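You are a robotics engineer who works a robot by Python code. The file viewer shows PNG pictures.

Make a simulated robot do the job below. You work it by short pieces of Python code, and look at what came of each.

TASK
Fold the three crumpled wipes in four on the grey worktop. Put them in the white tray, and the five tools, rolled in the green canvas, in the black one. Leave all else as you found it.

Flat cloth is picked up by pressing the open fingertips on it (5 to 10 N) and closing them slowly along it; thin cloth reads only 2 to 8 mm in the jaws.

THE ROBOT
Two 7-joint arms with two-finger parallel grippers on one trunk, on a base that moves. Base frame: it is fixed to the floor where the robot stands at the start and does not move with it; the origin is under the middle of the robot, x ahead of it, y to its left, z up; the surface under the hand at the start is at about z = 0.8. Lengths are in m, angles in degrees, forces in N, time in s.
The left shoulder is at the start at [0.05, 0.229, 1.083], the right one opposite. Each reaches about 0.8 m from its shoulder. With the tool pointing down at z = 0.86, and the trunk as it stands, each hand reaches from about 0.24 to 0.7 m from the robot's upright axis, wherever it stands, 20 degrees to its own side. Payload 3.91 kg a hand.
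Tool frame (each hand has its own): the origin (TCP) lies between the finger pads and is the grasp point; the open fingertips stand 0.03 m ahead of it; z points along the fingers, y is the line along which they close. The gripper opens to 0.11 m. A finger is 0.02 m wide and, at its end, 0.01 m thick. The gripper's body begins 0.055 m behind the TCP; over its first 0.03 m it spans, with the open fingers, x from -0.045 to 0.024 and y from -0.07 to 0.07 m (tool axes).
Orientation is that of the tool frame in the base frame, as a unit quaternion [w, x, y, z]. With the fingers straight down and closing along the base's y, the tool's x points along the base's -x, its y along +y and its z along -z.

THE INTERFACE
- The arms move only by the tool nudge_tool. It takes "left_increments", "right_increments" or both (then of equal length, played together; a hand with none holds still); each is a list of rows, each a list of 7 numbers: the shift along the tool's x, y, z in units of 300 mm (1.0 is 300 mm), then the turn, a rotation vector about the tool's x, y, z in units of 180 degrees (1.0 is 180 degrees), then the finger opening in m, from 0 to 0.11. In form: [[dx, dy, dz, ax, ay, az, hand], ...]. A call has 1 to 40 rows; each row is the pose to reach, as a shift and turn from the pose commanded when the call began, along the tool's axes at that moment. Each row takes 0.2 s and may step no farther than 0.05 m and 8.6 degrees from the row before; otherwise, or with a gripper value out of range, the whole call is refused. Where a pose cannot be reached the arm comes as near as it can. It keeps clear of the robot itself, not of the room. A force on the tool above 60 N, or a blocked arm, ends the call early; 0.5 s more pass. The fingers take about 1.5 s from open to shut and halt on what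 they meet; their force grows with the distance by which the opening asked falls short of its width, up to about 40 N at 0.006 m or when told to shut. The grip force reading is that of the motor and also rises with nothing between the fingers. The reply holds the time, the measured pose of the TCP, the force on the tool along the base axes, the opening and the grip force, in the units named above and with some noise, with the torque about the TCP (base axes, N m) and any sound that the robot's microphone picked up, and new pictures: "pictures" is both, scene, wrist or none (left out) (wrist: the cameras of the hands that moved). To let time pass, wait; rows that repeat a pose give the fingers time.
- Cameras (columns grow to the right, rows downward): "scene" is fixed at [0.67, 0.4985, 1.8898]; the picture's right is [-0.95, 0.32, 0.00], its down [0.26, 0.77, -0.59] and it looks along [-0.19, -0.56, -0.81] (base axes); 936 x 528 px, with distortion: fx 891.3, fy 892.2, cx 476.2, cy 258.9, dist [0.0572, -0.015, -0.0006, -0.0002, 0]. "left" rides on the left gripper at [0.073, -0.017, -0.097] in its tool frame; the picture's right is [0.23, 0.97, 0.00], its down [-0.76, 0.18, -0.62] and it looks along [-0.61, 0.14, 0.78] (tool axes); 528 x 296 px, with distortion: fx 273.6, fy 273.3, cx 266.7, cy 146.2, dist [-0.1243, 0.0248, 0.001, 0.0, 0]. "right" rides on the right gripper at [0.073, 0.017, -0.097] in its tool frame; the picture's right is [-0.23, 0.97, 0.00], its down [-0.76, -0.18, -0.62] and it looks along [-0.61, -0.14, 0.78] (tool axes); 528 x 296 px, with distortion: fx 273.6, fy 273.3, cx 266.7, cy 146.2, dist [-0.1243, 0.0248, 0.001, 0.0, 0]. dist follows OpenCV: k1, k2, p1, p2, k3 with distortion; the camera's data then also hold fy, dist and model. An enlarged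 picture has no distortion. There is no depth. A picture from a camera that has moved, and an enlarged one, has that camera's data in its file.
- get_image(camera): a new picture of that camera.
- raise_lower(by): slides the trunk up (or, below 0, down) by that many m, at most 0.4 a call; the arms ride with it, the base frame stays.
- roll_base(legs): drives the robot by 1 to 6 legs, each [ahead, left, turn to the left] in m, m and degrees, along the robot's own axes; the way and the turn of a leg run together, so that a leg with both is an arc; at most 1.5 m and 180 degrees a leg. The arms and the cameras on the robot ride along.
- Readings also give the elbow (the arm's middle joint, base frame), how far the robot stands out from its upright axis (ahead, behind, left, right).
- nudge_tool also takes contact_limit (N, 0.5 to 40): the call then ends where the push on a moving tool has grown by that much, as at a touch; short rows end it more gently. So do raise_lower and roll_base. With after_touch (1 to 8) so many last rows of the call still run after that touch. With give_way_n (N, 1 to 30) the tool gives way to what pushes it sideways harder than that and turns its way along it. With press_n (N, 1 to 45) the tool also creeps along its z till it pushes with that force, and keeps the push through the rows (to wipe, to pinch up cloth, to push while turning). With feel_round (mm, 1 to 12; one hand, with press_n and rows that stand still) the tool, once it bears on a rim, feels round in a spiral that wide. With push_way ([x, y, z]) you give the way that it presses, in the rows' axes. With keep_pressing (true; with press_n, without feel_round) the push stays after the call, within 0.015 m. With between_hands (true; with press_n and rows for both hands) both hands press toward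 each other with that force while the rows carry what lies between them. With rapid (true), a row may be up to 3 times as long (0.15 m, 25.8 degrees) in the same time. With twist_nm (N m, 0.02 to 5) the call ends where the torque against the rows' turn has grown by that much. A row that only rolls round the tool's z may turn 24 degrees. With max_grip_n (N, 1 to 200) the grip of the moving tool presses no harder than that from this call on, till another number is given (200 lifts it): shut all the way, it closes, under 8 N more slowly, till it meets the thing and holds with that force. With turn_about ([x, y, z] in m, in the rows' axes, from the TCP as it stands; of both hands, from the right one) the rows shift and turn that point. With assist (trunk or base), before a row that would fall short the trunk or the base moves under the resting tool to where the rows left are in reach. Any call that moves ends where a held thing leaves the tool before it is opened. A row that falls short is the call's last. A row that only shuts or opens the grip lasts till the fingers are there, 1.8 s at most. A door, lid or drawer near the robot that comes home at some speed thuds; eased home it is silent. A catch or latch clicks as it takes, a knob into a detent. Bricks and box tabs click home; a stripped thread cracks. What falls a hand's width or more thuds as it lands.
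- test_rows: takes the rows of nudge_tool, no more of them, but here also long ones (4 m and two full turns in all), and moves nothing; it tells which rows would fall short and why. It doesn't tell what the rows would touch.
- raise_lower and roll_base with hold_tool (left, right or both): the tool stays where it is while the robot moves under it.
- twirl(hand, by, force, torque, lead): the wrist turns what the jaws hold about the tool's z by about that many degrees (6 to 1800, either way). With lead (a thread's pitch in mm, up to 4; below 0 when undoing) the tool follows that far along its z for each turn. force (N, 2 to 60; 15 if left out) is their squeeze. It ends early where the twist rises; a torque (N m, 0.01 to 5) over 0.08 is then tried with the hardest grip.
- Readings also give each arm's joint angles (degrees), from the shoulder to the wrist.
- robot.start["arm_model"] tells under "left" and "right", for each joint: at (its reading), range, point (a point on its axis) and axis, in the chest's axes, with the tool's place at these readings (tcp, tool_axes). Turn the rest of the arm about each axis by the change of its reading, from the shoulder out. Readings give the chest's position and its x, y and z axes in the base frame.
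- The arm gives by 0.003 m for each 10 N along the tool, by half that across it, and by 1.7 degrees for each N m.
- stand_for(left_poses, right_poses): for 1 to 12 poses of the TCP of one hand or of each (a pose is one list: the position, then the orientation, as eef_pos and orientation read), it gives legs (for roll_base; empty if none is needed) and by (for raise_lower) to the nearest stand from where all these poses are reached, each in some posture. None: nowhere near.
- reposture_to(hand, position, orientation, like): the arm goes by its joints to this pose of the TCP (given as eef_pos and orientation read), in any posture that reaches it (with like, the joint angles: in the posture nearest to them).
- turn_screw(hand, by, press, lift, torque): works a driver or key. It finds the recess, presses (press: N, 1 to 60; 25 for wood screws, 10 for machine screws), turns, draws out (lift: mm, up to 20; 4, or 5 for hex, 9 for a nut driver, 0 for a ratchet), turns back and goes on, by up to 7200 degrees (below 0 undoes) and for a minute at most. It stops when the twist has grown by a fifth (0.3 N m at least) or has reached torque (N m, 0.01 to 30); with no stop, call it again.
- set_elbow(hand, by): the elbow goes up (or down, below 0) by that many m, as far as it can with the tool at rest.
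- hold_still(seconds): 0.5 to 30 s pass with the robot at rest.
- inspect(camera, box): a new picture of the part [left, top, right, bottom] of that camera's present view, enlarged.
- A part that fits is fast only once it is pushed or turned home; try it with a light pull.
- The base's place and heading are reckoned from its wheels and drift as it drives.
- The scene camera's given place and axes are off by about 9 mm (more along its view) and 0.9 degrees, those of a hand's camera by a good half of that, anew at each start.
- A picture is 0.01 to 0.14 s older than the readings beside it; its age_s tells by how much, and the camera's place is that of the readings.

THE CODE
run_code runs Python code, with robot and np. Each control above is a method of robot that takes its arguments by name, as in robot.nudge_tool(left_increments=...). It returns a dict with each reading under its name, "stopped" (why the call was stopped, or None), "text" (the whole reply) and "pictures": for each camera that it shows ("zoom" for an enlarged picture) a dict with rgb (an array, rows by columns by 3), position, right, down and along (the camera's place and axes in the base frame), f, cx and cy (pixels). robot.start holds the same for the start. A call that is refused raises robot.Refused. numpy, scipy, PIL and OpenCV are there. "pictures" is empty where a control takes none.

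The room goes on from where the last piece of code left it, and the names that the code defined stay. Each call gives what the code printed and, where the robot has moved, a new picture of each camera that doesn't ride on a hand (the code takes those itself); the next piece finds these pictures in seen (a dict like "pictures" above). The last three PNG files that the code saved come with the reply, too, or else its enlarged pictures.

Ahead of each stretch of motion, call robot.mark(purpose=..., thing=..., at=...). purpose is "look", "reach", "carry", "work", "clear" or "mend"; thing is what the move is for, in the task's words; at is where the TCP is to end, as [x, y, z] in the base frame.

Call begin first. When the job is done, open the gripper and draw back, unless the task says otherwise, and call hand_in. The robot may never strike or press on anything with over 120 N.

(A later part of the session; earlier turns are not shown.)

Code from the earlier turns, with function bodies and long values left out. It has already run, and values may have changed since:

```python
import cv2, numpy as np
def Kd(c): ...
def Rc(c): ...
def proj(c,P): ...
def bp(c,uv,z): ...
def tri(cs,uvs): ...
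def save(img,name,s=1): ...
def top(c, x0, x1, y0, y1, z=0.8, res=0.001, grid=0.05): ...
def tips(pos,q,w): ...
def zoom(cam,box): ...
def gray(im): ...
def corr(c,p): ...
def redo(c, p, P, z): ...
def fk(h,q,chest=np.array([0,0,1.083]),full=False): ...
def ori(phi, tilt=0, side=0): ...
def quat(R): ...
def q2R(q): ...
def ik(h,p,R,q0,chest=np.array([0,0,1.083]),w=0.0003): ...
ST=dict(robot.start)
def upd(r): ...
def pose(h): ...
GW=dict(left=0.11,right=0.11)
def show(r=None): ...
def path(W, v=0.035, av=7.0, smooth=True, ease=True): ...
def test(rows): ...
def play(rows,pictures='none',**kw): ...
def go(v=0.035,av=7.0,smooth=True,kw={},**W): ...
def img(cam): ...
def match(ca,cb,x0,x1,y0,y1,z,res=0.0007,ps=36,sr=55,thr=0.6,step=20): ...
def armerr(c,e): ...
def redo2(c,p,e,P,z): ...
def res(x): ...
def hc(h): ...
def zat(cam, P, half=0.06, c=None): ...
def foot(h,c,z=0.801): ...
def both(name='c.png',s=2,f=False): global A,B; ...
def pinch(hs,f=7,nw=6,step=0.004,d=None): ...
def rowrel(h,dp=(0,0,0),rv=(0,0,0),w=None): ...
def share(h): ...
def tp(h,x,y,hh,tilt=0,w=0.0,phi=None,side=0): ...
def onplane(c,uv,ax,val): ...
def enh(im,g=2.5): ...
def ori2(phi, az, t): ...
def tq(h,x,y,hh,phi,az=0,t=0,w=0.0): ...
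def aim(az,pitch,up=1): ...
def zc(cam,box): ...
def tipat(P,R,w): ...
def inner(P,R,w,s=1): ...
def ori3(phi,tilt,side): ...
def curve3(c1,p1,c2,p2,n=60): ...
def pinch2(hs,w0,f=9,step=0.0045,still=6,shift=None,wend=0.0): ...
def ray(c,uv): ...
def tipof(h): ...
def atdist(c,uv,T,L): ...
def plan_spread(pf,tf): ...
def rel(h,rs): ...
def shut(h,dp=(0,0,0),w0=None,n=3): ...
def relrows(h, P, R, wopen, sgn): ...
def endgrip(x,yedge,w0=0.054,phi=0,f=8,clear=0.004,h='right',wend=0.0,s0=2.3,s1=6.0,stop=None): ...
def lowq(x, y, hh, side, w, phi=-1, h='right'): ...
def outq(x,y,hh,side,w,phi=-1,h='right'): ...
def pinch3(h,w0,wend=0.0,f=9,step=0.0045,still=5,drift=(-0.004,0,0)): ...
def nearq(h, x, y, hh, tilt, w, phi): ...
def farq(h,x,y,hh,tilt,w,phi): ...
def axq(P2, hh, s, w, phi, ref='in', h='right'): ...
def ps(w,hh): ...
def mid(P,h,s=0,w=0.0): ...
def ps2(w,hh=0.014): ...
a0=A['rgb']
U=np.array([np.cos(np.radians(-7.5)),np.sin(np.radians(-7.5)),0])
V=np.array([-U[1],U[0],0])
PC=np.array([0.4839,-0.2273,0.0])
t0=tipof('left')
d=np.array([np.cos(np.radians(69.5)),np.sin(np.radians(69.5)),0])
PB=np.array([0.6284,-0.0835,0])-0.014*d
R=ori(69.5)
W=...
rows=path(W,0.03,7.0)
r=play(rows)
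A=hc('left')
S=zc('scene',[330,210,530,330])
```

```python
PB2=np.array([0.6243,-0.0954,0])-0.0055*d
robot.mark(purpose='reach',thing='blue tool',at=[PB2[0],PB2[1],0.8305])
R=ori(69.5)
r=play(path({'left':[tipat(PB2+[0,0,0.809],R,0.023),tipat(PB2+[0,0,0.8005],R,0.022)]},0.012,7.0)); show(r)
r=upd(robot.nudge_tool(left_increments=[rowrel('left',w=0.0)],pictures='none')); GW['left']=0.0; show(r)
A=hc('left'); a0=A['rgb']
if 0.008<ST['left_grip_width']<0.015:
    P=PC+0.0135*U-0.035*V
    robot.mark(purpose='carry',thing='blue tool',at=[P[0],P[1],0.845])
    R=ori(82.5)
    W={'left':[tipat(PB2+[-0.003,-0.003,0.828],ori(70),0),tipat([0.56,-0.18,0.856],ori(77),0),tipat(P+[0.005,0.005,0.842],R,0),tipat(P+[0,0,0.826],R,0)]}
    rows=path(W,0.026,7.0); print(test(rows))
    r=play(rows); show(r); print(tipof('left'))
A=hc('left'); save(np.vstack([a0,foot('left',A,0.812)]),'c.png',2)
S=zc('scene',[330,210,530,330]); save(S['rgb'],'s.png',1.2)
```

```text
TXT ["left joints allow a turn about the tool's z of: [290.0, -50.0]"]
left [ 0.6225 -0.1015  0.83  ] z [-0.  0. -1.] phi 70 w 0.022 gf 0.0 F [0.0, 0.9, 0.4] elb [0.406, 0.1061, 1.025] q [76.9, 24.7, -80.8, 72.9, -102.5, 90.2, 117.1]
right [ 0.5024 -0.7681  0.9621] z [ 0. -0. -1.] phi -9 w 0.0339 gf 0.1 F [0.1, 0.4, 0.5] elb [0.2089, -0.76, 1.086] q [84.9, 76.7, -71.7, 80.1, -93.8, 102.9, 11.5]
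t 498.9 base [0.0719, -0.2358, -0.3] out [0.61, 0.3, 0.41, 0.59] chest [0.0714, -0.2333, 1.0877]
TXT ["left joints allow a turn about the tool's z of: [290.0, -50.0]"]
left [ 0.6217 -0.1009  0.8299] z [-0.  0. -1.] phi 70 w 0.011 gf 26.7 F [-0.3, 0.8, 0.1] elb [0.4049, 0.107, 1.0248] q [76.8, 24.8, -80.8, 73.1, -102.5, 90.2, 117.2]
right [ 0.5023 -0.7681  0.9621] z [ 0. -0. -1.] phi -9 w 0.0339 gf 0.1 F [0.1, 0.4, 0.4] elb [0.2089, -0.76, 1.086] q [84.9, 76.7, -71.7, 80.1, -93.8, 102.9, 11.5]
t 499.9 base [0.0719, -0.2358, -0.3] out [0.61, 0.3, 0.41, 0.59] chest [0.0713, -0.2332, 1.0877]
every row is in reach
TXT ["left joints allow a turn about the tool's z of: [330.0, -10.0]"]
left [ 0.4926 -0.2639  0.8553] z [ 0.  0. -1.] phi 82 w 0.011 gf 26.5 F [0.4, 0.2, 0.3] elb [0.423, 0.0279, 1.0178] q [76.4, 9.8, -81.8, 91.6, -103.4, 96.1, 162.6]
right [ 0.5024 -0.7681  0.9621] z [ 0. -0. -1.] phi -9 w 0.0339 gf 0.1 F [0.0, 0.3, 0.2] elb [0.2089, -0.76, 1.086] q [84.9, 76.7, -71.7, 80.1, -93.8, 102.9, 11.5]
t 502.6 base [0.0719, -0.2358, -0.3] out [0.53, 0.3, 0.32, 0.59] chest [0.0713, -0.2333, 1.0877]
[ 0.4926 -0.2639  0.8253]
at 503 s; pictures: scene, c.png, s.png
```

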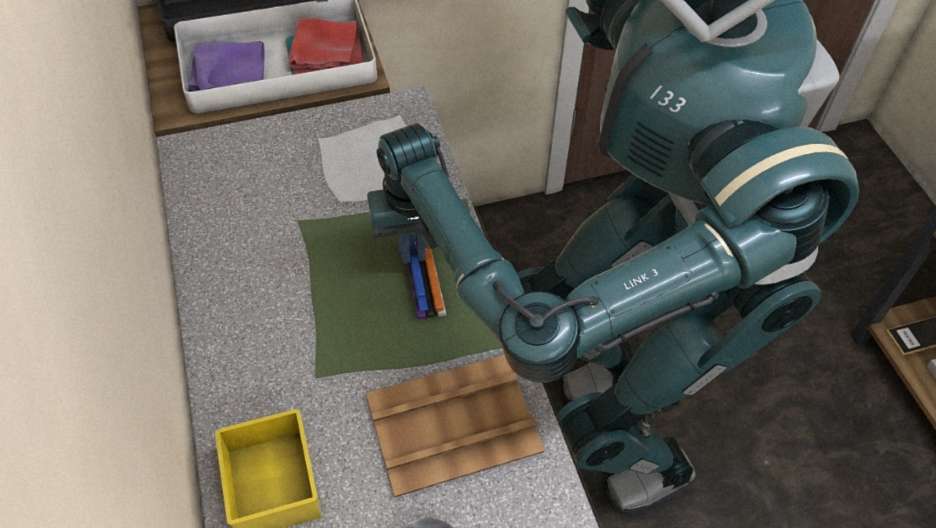

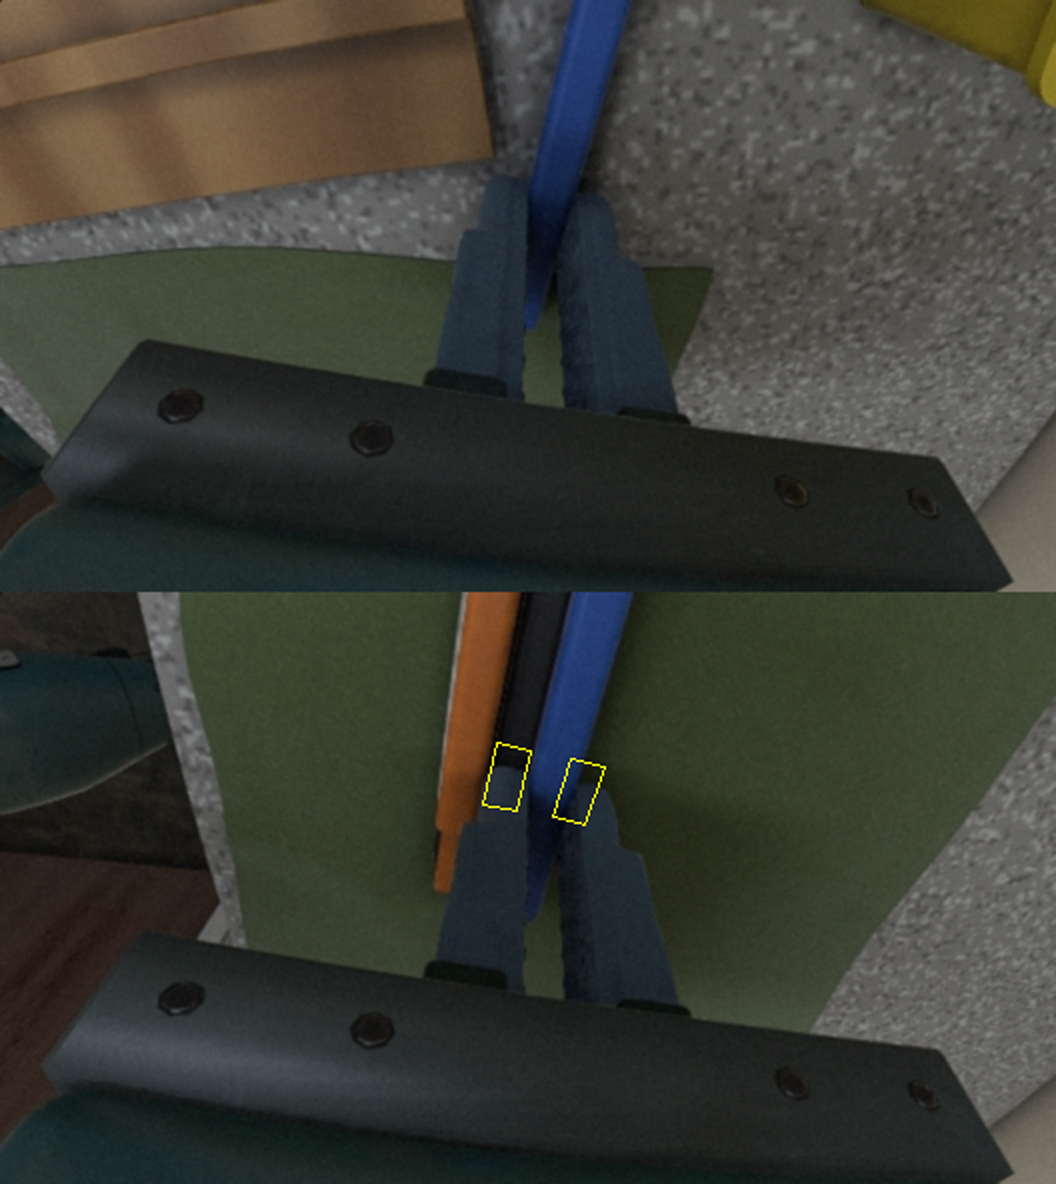

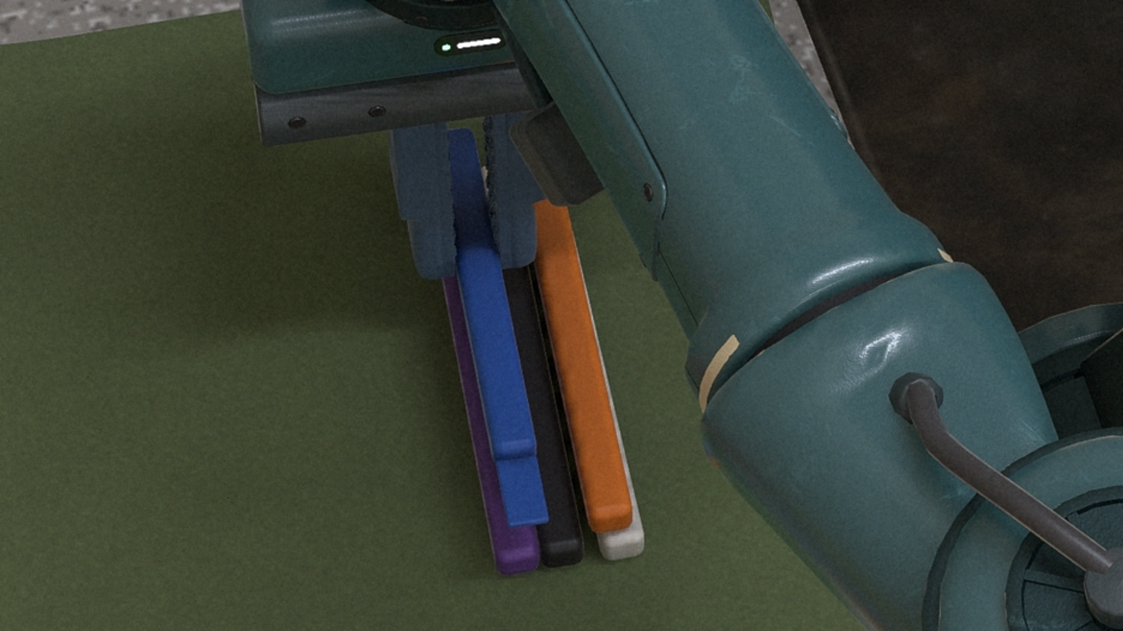

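```python
robot.mark(purpose='carry',thing='blue tool',at=[0.493,-0.264,0.842])
rows=[rowrel('left',dp=(0.0005,0,-dd),w=0.0) for dd in (0.004,0.008,0.011,0.0135)]
r=upd(robot.nudge_tool(left_increments=rows,contact_limit=1.5,pictures='none')); show(r); print(tipof('left'))
r=upd(robot.nudge_tool(left_increments=[rowrel('left',dp=0.001*U,w=0.017)],pictures='none')); GW['left']=0.017
A=hc('left'); save(A['rgb'],'c.png',2)
t0=tipof('left')
def oru(phi,t): return ori2(phi,-7.5,t)
def nq(P,z,t,w,phi,far=False):
    # pose from the near (or far) finger's pad tip, closing along U
    R=oru(phi,t); e=R[:,1]*np.sign(R[:,1]@U); s=-1 if far else 1
    return tipat(np.array([P[0],P[1],z])+s*e*max(w,0.002)/2,R,w)
EL=np.array([0.401,-0.158,0]); ER=np.array([0.382,-0.296,0])
W={'left':[tipat(t0+[0,0.001,0.022],ori(82.5),0.018),tipat([0.465,-0.215,0.865],ori(82.5),0.035),nq(EL-0.004*U,0.845,2.5,0.052,82.5),nq(EL-0.004*U,0.826,2.5,0.052,82.5)],
   'right':[tipat([0.497,-0.72,0.935],ori(-20),0.036),tipat([0.45,-0.50,0.91],ori(-65),0.045),nq(ER-0.004*U-0.02*V,0.858,2.5,0.052,-97.5),nq(ER-0.004*U,0.832,2.5,0.052,-97.5)]}
rows=path(W,0.035,7.5); print(len(rows['left'])); print(test(rows))
```

```text
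STOPPED stopped in row 4 (left hand): the force on the tool changed by as much as was asked; the commanded pose now lies on the row's line, as far along as the tool got
TXT ["left joints allow a turn about the tool's z of: [330.0, -10.0]", "stopped in row 4 (left hand): the force on the tool changed by as much as was asked; the commanded pose now lies on the row's line, as far along as the tool got"]
left [ 0.493  -0.2637  0.8428] z [ 0.  0. -1.] phi 82 w 0.011 gf 27.4 F [-0.2, 0.8, 0.8] elb [0.4221, 0.027, 1.0121] q [75.4, 9.8, -82.7, 91.2, -104.5, 94.9, 162.2]
right [ 0.5023 -0.7681  0.9621] z [ 0. -0. -1.] phi -9 w 0.0339 gf 0.0 F [0.0, 0.6, 0.3] elb [0.2089, -0.76, 1.086] q [84.9, 76.7, -71.7, 80.1, -93.8, 102.9, 11.5]
t 504.2 base [0.0719, -0.2358, -0.3] out [0.53, 0.3, 0.32, 0.59] chest [0.0713, -0.2332, 1.0877]
[ 0.493  -0.2637  0.8128]
16
every row is in reach
at 505 s; pictures: scene, c.png
```

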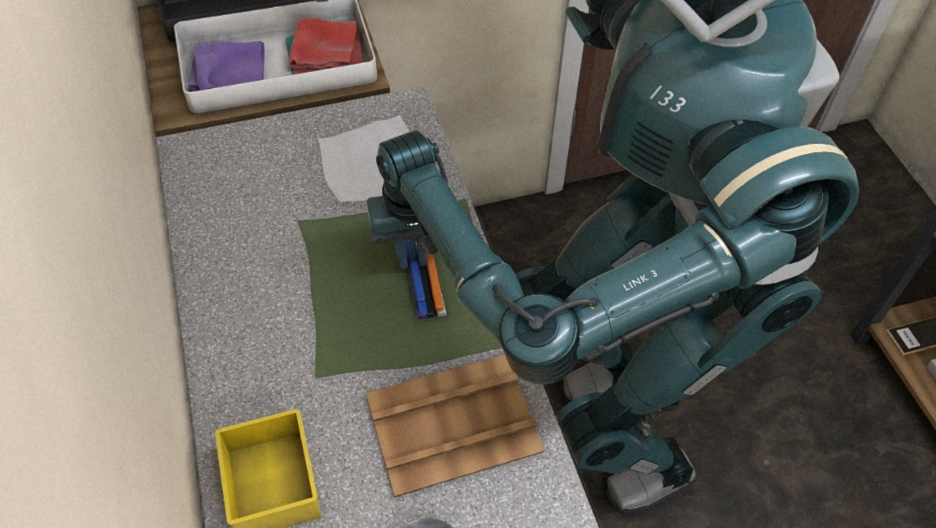

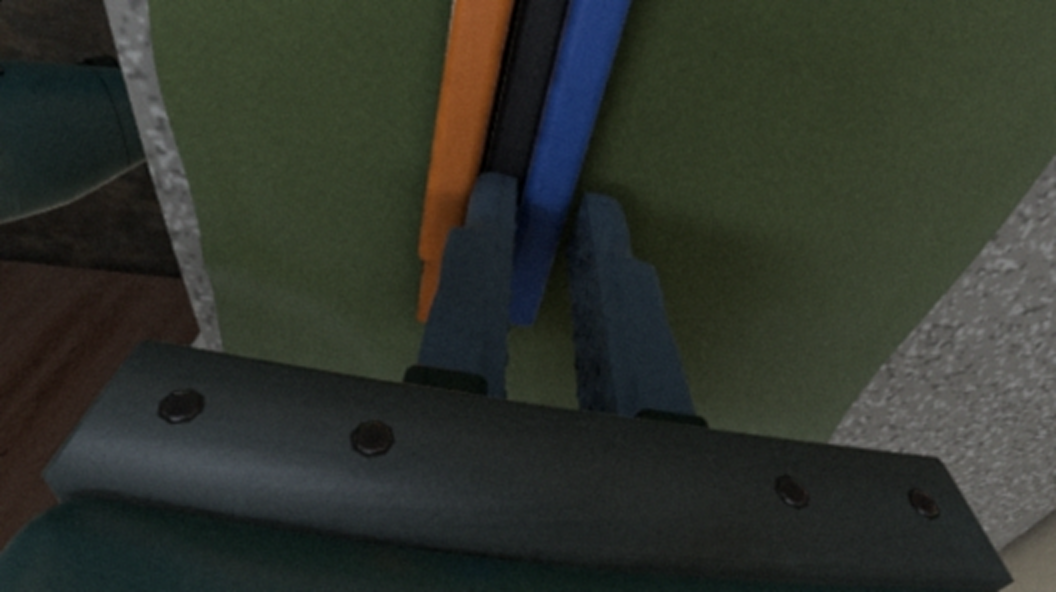

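```python
robot.mark(purpose='reach',thing='green canvas, near edge',at=list(map(float,W['left'][-1][0])))
r=play(rows); show(r)
A=hc('left');B=hc('right')
save(np.vstack([foot('left',A,0.797),foot('right',B,0.803)]),'c.png',2)
S=zc('scene',[330,210,530,330]); save(S['rgb'],'s.png',1.2)
```

```text
TXT ["left joints allow a turn about the tool's z of: [340.0, 0.0]", "right joints allow a turn about the tool's z of: [0.0, -360.0]"]
left [ 0.4216 -0.1601  0.8564] z [ 0.04 -0.01 -1.  ] phi 82 w 0.0519 gf 0.1 F [-0.2, 1.0, 0.1] elb [0.3869, 0.139, 1.011] q [73.1, 31.4, -80.9, 121.6, -104.6, 96.9, 170.3]
right [ 0.4021 -0.2985  0.8627] z [ 0.04 -0.01 -1.  ] phi -97 w 0.0519 gf 0.0 F [0.0, 0.3, 0.5] elb [0.3281, -0.427, 1.3159] q [140.7, -4.7, -146.6, 124.1, -48.4, 25.5, 171.3]
t 509.8 base [0.0719, -0.2359, -0.3] out [0.41, 0.3, 0.43, 0.3] chest [0.0713, -0.2333, 1.0881]
at 510 s; pictures: scene, c.png, s.png
```

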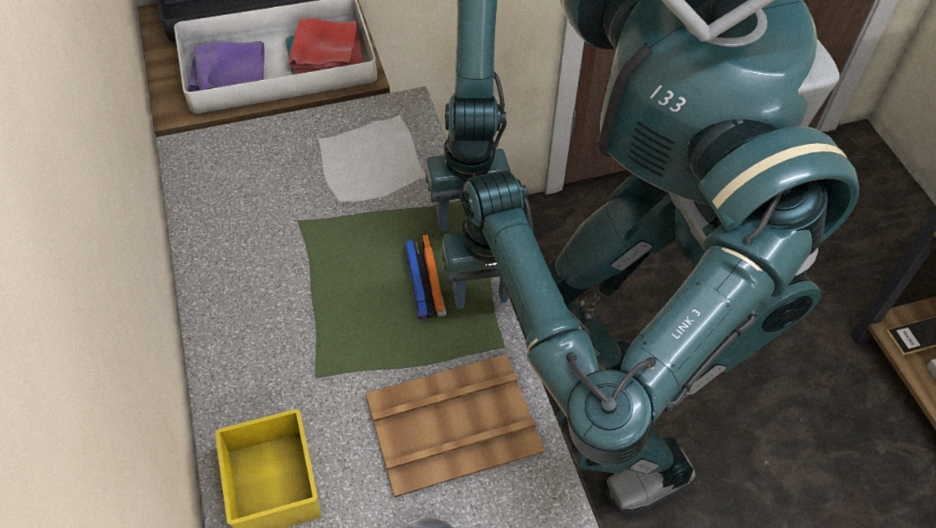

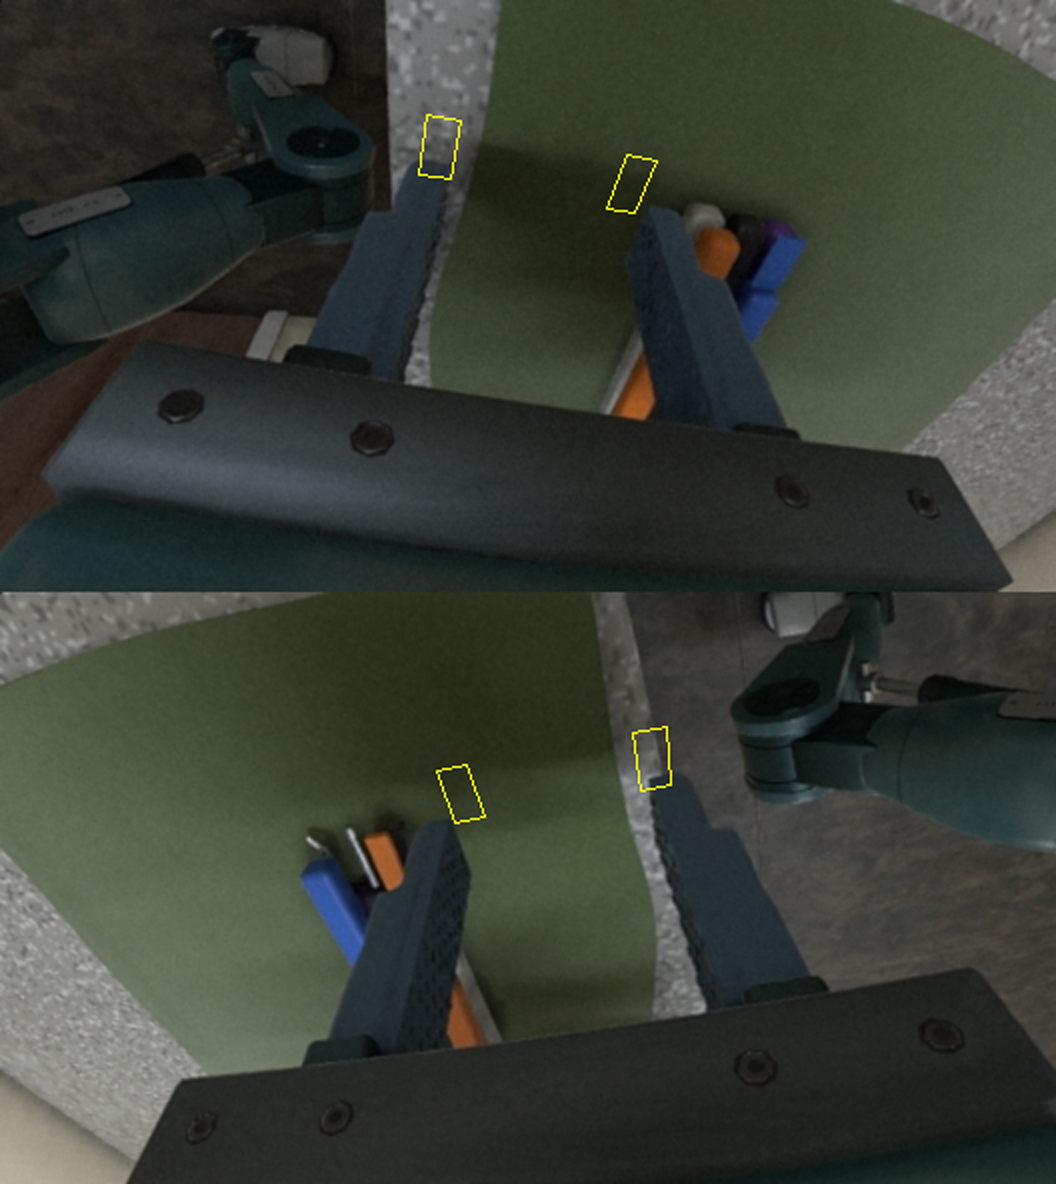

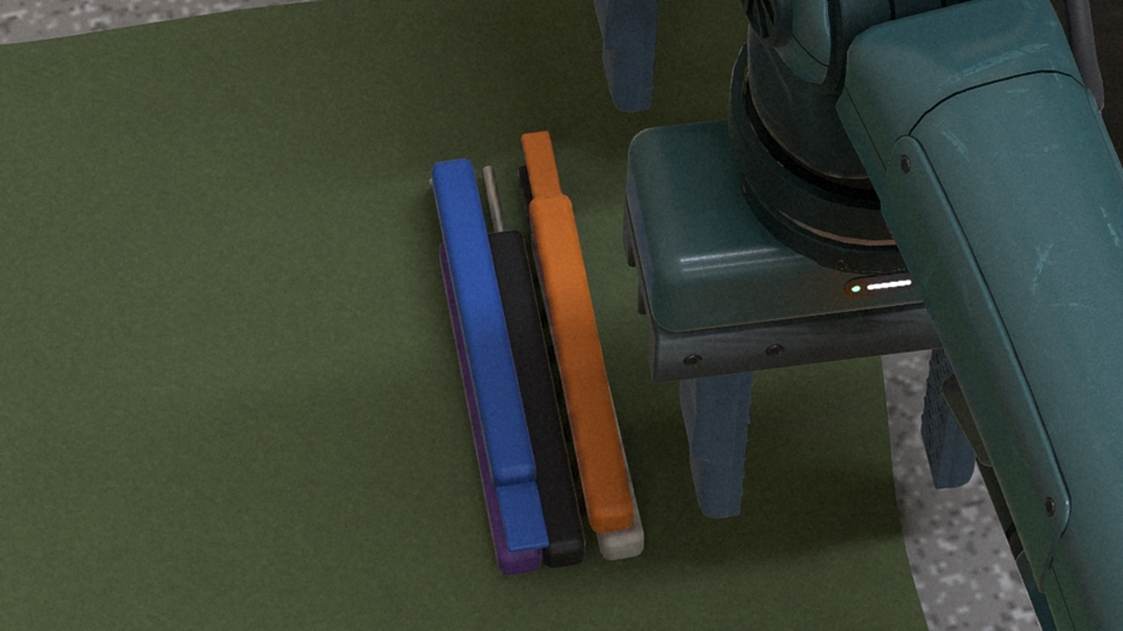

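```python
def padtip(h,far=True):
    p,R=pose(h); e=R[:,1]*np.sign(R[:,1]@U); return tipof(h)+(1 if far else -1)*e*ST[h+'_grip_width']/2
PHI={'left':82.5,'right':-97.5}
FP={h:padtip(h)+0.002*U for h in PHI}; print(FP)
Z0={'left':0.797,'right':0.805}
W={h:[nq(FP[h],Z0[h]+0.006,2.0,0.052,PHI[h],True),nq(FP[h],Z0[h]+0.001,6,0.0,PHI[h],True),
      nq(FP[h]+0.008*U,Z0[h]+0.022,-15,0.0,PHI[h],True),nq(FP[h]+0.028*U,Z0[h]+0.034,-40,0.0,PHI[h],True),nq(FP[h]+0.04*U,Z0[h]+0.034,-55,0.0,PHI[h],True),
      nq(FP[h]+0.08*U,Z0[h]+0.045,-50,0.03,PHI[h],True)] for h in PHI}
rows=path(W,0.02,6.0); print(len(rows['left'])); print(test(rows))
print(robot.start['arm_model']['right'] if False else [ (j['range']) for j in robot.start['arm_model']['right']['joints']] if 'joints' in robot.start['arm_model']['right'] else robot.start['arm_model']['right'].keys())
```

```text
{'left': array([ 0.4505, -0.1642,  0.8275]), 'right': array([ 0.4311, -0.3023,  0.8339])}
16
left hand would fall short: row 16 (row 16: joint 3, 6 at its end (1 is at the shoulder); short by 0.008 m and 1.0 degrees; no clear posture reaches the last pose from here; it does with the base 0.1 m ahead and 0.0 to the left; it does with the tool turned by [-2.0, -15.0, 0.0] degrees about the base axes; with assist the robot looks for a place from which the rows are in reach)
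right hand would fall short: row 2, 3 (row 2: joint 3, 7 at its end (1 is at the shoulder); short by 0.014 m and 0.0 degrees; another posture of the arm reaches the last pose; with assist the robot looks for a place from which the rows are in reach)
dict_keys(['at', 'range', 'point', 'axis', 'slides', 'tcp', 'tool_axes'])
at 510 s; pictures: scene
```

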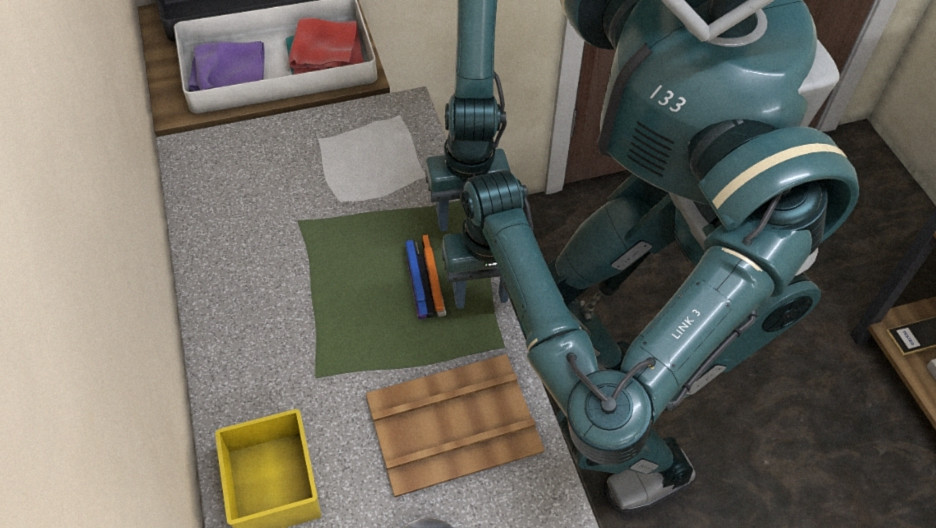

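```python
print(robot.start['arm_model']['right']['range'],robot.start['arm_model']['left']['range'])
def plan(PHI,tm=-50):
    return {h:[nq(FP[h],Z0[h]+0.006,2.0,0.052,PHI[h],True),nq(FP[h],Z0[h]+0.001,6,0.0,PHI[h],True),
      nq(FP[h]+0.008*U,Z0[h]+0.022,-15,0.0,PHI[h],True),nq(FP[h]+0.028*U,Z0[h]+0.034,-40,0.0,PHI[h],True),nq(FP[h]+0.04*U,Z0[h]+0.034,tm,0.0,PHI[h],True),
      nq(FP[h]+0.07*U,Z0[h]+0.05,tm+12,0.03,PHI[h],True)] for h in PHI}
for pl,pr in((80,-92),(80,-89),(78,-86)):
    rows=path(plan({'left':pl,'right':pr}),0.02,6.0); print(pl,pr,test(rows))
```

```text
[[-66.0, 170.0], [-23.0, 147.0], [-147.0, 147.0], [2.0, 144.0], [-164.0, 164.0], [-115.0, 115.0], [-172.0, 172.0]] [[-66.0, 170.0], [-23.0, 147.0], [-147.0, 147.0], [2.0, 144.0], [-164.0, 164.0], [-115.0, 115.0], [-172.0, 172.0]]
80 -92 right hand would fall short: row 3 (row 3: joint 3, 7 at its end (1 is at the shoulder); short by 0.019 m and 3.0 degrees; another posture of the arm reaches the last pose; with assist the robot looks for a place from which the rows are in reach)
80 -89 right hand would fall short: row 3 (row 3: joint 3, 7 at its end (1 is at the shoulder); short by 0.006 m and 1.0 degrees; another posture of the arm reaches the last pose; with assist the robot looks for a place from which the rows are in reach)
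78 -86 every row is in reach
at 510 s; pictures: scene
```

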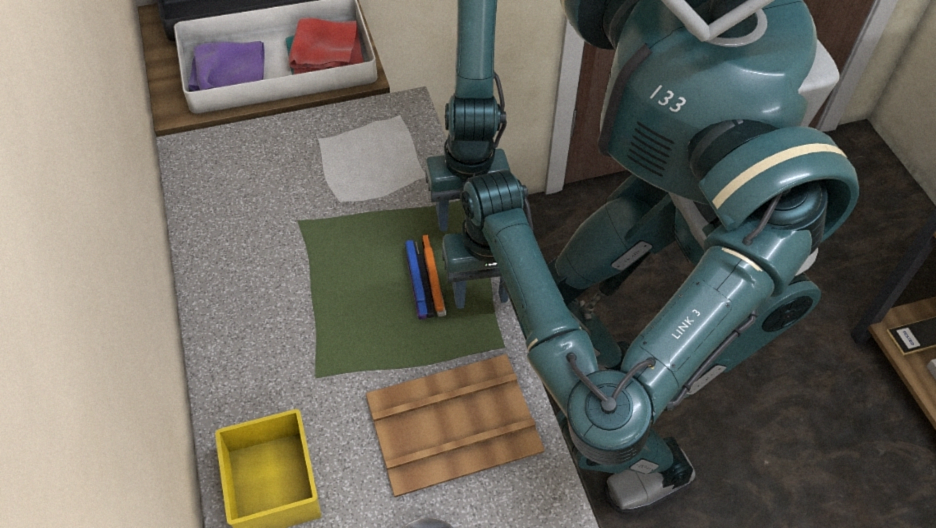

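```python
PHI={'left':78,'right':-85}
FP['right']=FP['right']+np.array([0,0.004,0]); FP['left']=FP['left']+np.array([0,-0.001,0])
robot.mark(purpose='reach',thing='green canvas, near edge',at=[0.424,-0.160,0.827])
rows=path({h:[nq(FP[h],Z0[h]+0.0065,2.0,0.052,PHI[h],True)] for h in PHI},0.012,6.0); print(test(rows))
r=play(rows); show(r)
A=hc('left');B=hc('right'); f0=np.hstack([foot('left',A,0.797),foot('right',B,0.803)])
save(f0,'c0.png',1.6)
```

```text
every row is in reach
TXT ["left joints allow a turn about the tool's z of: [340.0, -10.0]", "right joints allow a turn about the tool's z of: [0.0, -350.0]"]
left [ 0.425  -0.1597  0.8324] z [ 0.04 -0.   -1.  ] phi 78 w 0.0519 gf 0.0 F [0.0, 0.5, 0.4] elb [0.3841, 0.1389, 1.0019] q [71.2, 31.5, -83.5, 120.2, -107.9, 94.6, 165.3]
right [ 0.4043 -0.3008  0.8412] z [ 0.04  0.   -1.  ] phi -85 w 0.0519 gf 0.1 F [0.2, 0.4, 0.2] elb [0.3491, -0.4351, 1.296] q [135.3, -3.2, -146.9, 123.0, -57.7, 25.6, 166.1]
t 511.1 base [0.0719, -0.2358, -0.3] out [0.41, 0.3, 0.43, 0.3] chest [0.0713, -0.2333, 1.0877]
at 511 s; pictures: scene, c0.png
```

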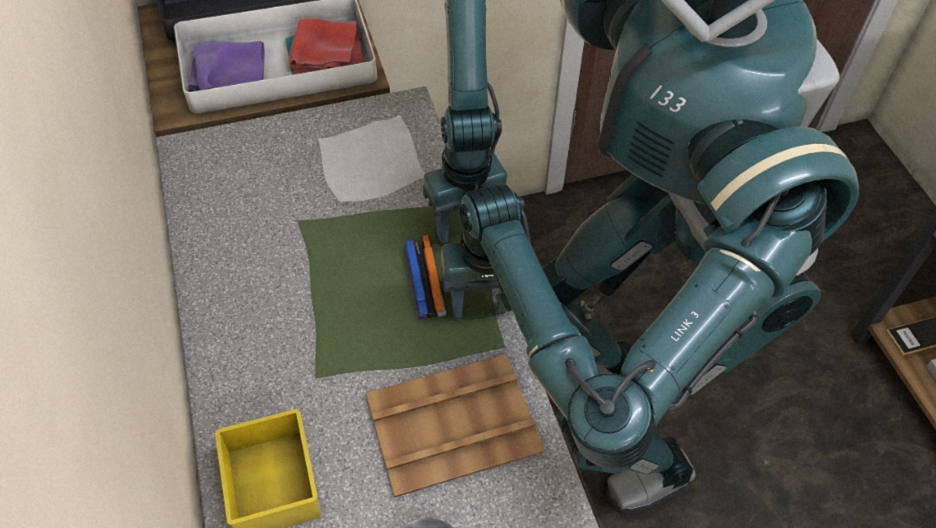

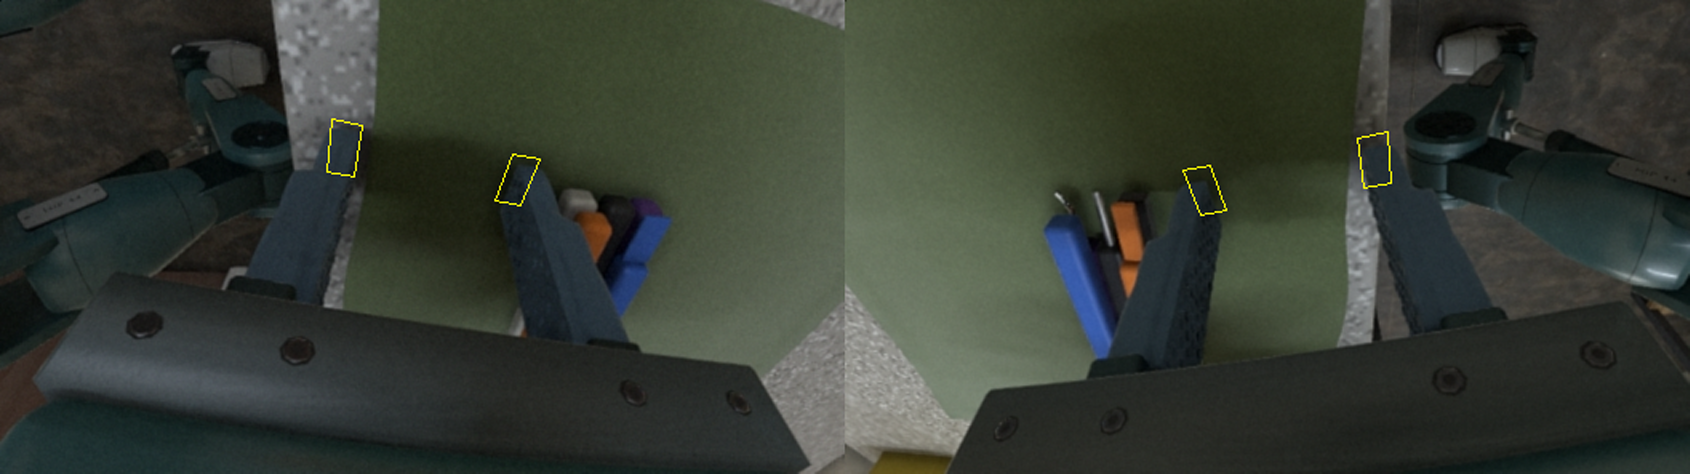

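```python
def edgepinch(hs,PHI,w0,t0,t1,far,f=8,still=5,step=0.0045):
    rows={}
    ws=list(np.arange(w0-step,0.007,-step))
    for h in hs:
        P=padtip(h,far); p,R=pose(h)
        rs=[(p,R,w0)]*still
        for i,w in enumerate(ws):
            rs.append(nq(P,P[2],t0+(t1-t0)*((i+1)/len(ws))**1.5,w,PHI[h],far))
        a=nq(P,P[2],t1,0.003,PHI[h],far); rs+=[(a[0],a[1],0.0)]*2
        rows[h]=rs
    tx=test(rows); print(tx)
    if 'every' not in tx: return None
    r=play(rows,press_n=f,max_grip_n=35); show(r); return r
robot.mark(purpose='work',thing='green canvas, near edge',at=[0.450,-0.165,0.827])
r=edgepinch(['left','right'],PHI,0.052,2.0,5.5,True)
both('c.png',2)
S=zc('scene',[330,210,530,330]); save(S['rgb'],'s.png',1.2)
```

```text
every row is in reach
TXT ["left joints allow a turn about the tool's z of: [340.0, -10.0]", "right joints allow a turn about the tool's z of: [0.0, -350.0]"]
left [ 0.4454 -0.1644  0.8289] z [ 0.09 -0.01 -1.  ] phi 78 w 0.0023 gf 40.3 F [-3.2, 1.0, 7.3] elb [0.3861, 0.1351, 1.0011] q [71.2, 30.7, -83.6, 117.0, -110.6, 93.0, 162.9]
right [ 0.4269 -0.2977  0.8329] z [ 0.09 -0.01 -1.  ] phi -85 w 0.0023 gf 40.0 F [-1.9, -0.5, 5.8] elb [0.359, -0.4331, 1.2839] q [132.5, -3.6, -147.3, 119.6, -65.0, 26.7, 170.8]
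t 514.9 base [0.0719, -0.2358, -0.3] out [0.43, 0.3, 0.43, 0.3] chest [0.0704, -0.2334, 1.088]
at 515 s; pictures: scene, c.png, s.png
```

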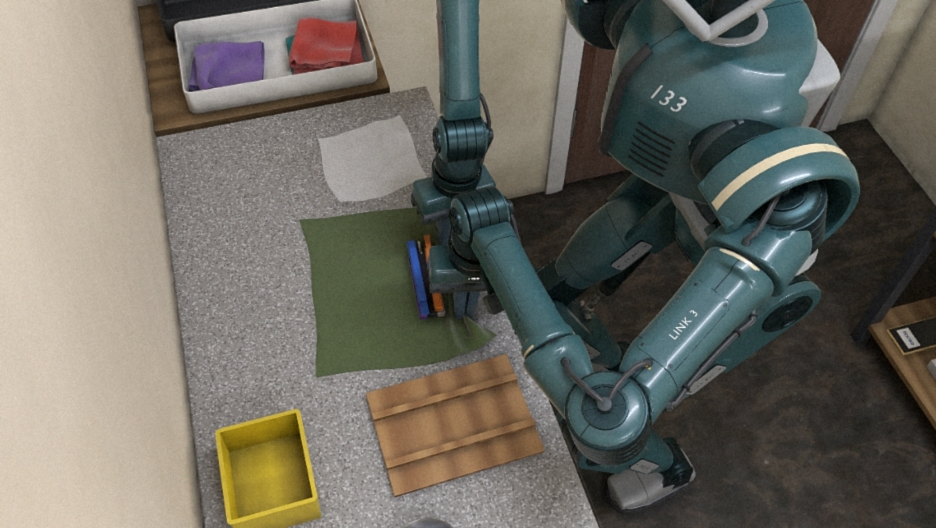

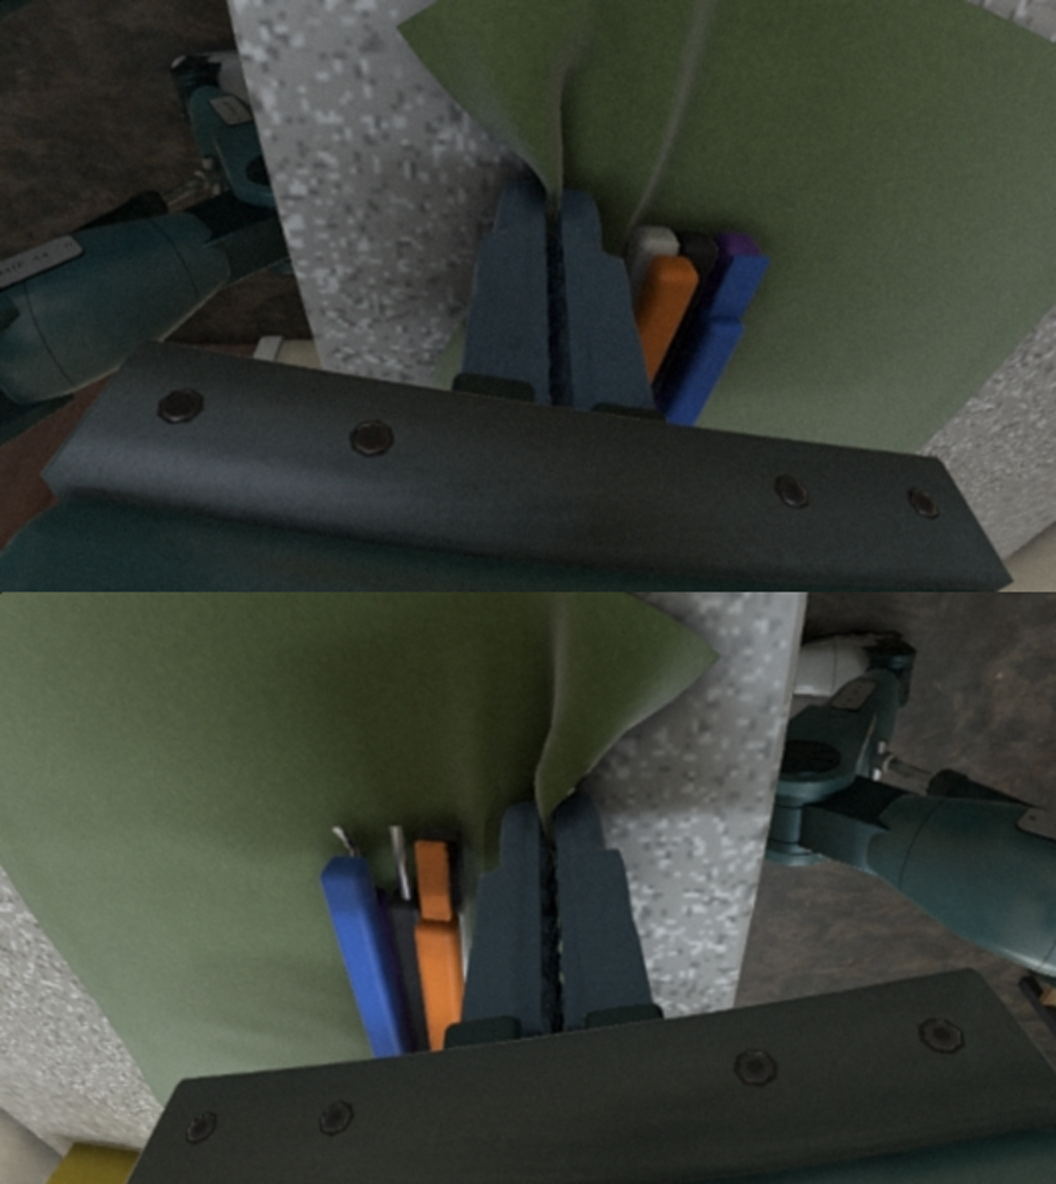

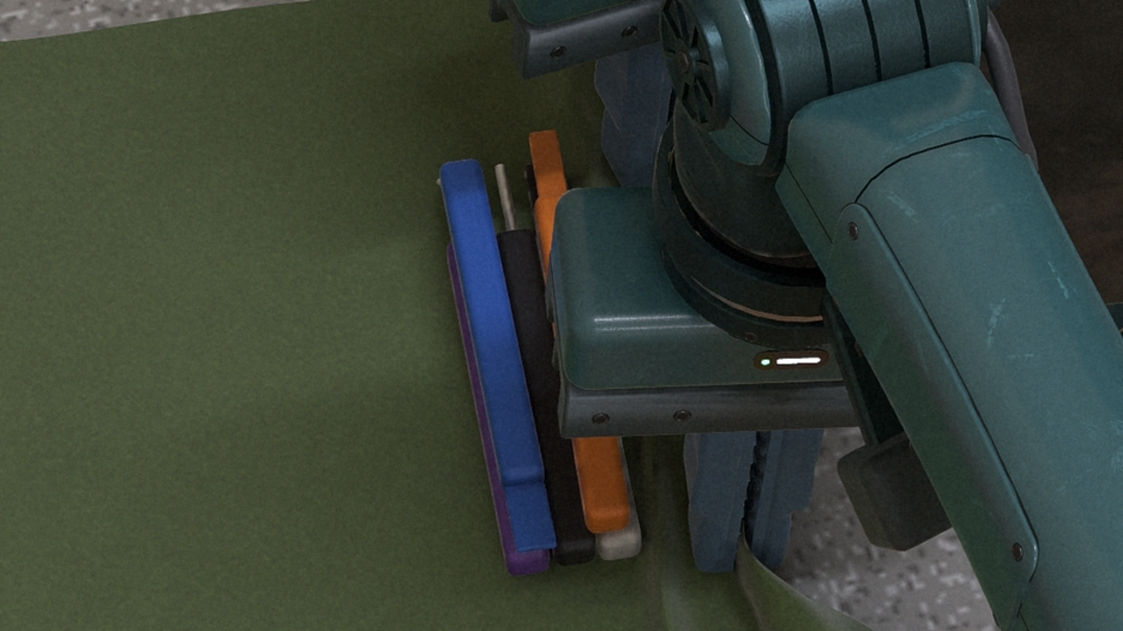

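```python
T0={h:tipof(h) for h in PHI}; print(T0)
ZT={'left':0.7975,'right':0.8025}
def fq(h,u,z,t,w=0.0,v=0.0,phi=None): 
    P=T0[h]+u*U+v*V; return tipat([P[0],P[1],ZT[h]+z],oru(PHI[h] if phi is None else phi,t),w)
robot.mark(purpose='work',thing='green canvas, short flap over the tools',at=list(map(float,fq('left',0.026,0.033,-42)[0])))
W={h:[fq(h,0.001,0.008,2),fq(h,0.008,0.022,-16),fq(h,0.026,0.033,-42)] for h in PHI}
rows=path(W,0.012,6.0); tx=test(rows); print(len(rows['left']),tx)
if 'every' in tx:
    r=play(rows); show(r)
    both('c.png',2)
    S=zc('scene',[300,190,560,400]); save(S['rgb'],'s.png',1.2)
```

```text
{'left': array([ 0.448 , -0.1648,  0.799 ]), 'right': array([ 0.4296, -0.298 ,  0.803 ])}
10 every row is in reach
TXT ["left joints allow a turn about the tool's z of: [300.0, -40.0]", "right joints allow a turn about the tool's z of: [50.0, -320.0]"]
left [ 0.4947 -0.1708  0.8502] z [-0.66  0.09 -0.75] phi 79 w 0.0023 gf 40.1 F [0.3, 1.0, 0.0] elb [0.4281, 0.0359, 1.0501] q [83.4, 11.3, -97.8, 63.7, -61.9, 108.4, 133.3]
right [ 0.4754 -0.3051  0.8556] z [-0.66  0.09 -0.74] phi -88 w 0.0023 gf 39.8 F [-0.3, 0.6, 0.5] elb [0.422, -0.5169, 1.1369] q [101.4, 12.9, -127.5, 74.5, -32.3, 86.4, 126.1]
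t 517.4 base [0.0719, -0.2358, -0.3] out [0.61, 0.3, 0.34, 0.36] chest [0.0712, -0.2331, 1.0882]
at 518 s; pictures: scene, c.png, s.png
```

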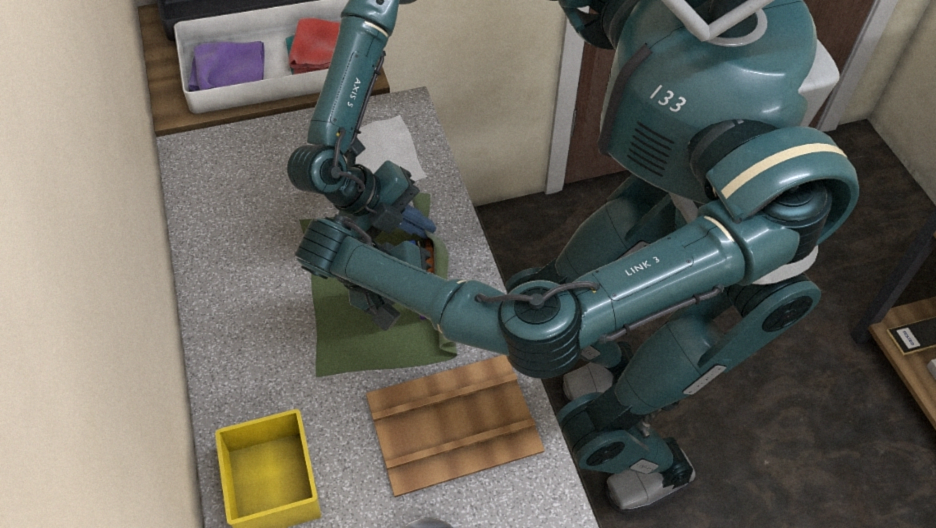

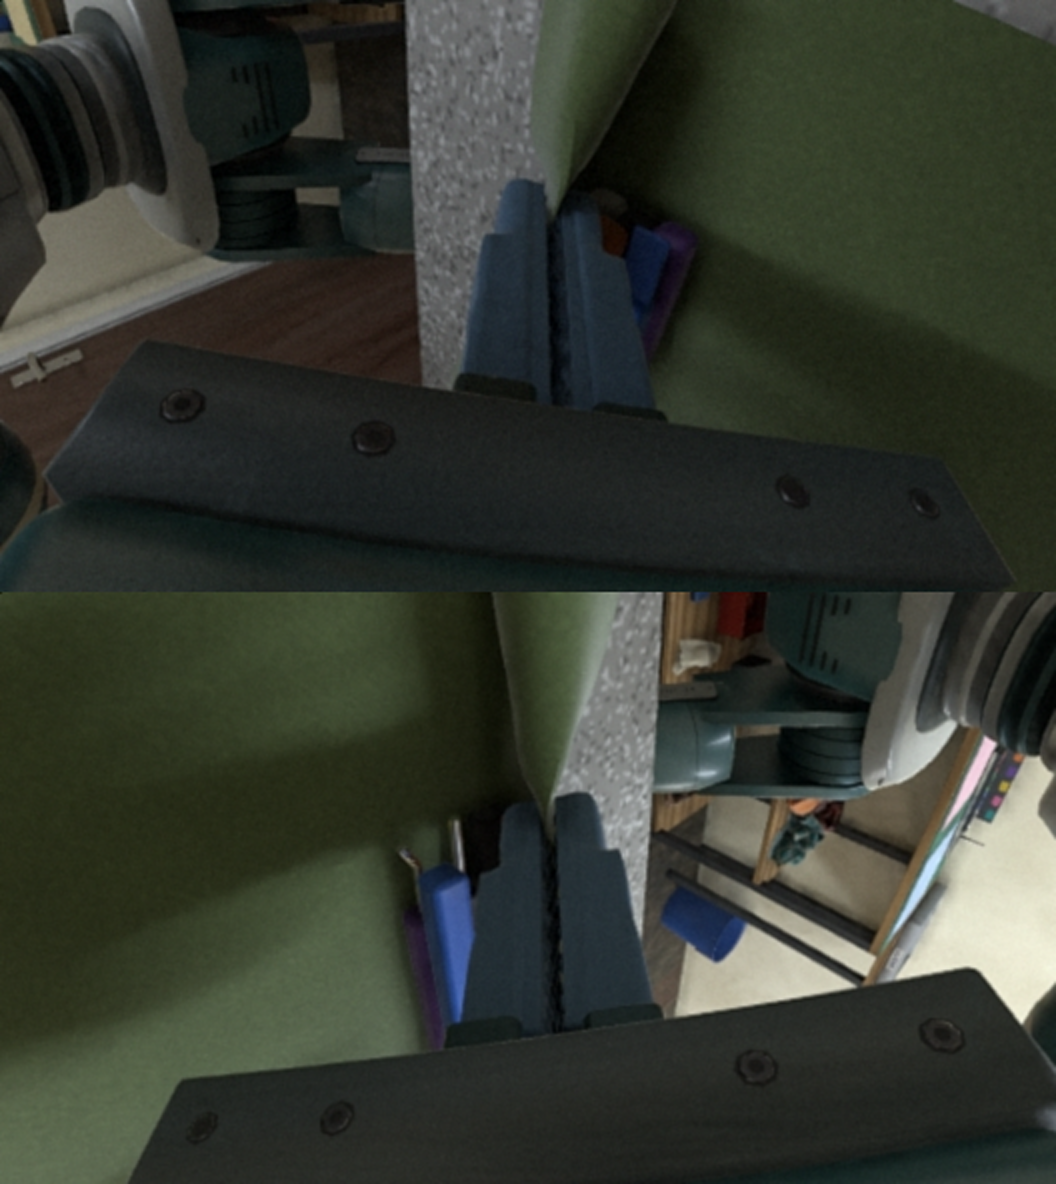

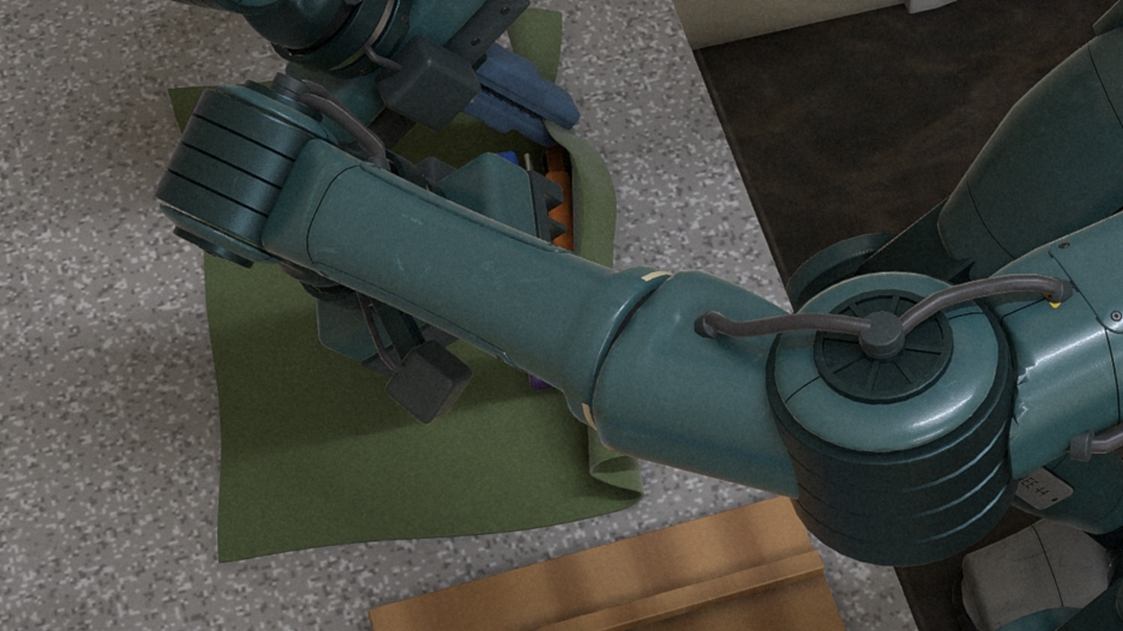

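```python
Z1=zc('left',[170,0,400,130]); Z2=zc('right',[160,0,390,130])
save(np.vstack([Z1['rgb'],Z2['rgb']]),'c.png',2)
S1=zc('scene',[400,185,490,260]); S2=zc('scene',[410,315,490,370])
save(S1['rgb'],'s1.png',1.2); save(S2['rgb'],'s2.png',1.0)
```

```text
at 518 s; pictures: c.png, s1.png, s2.png
```

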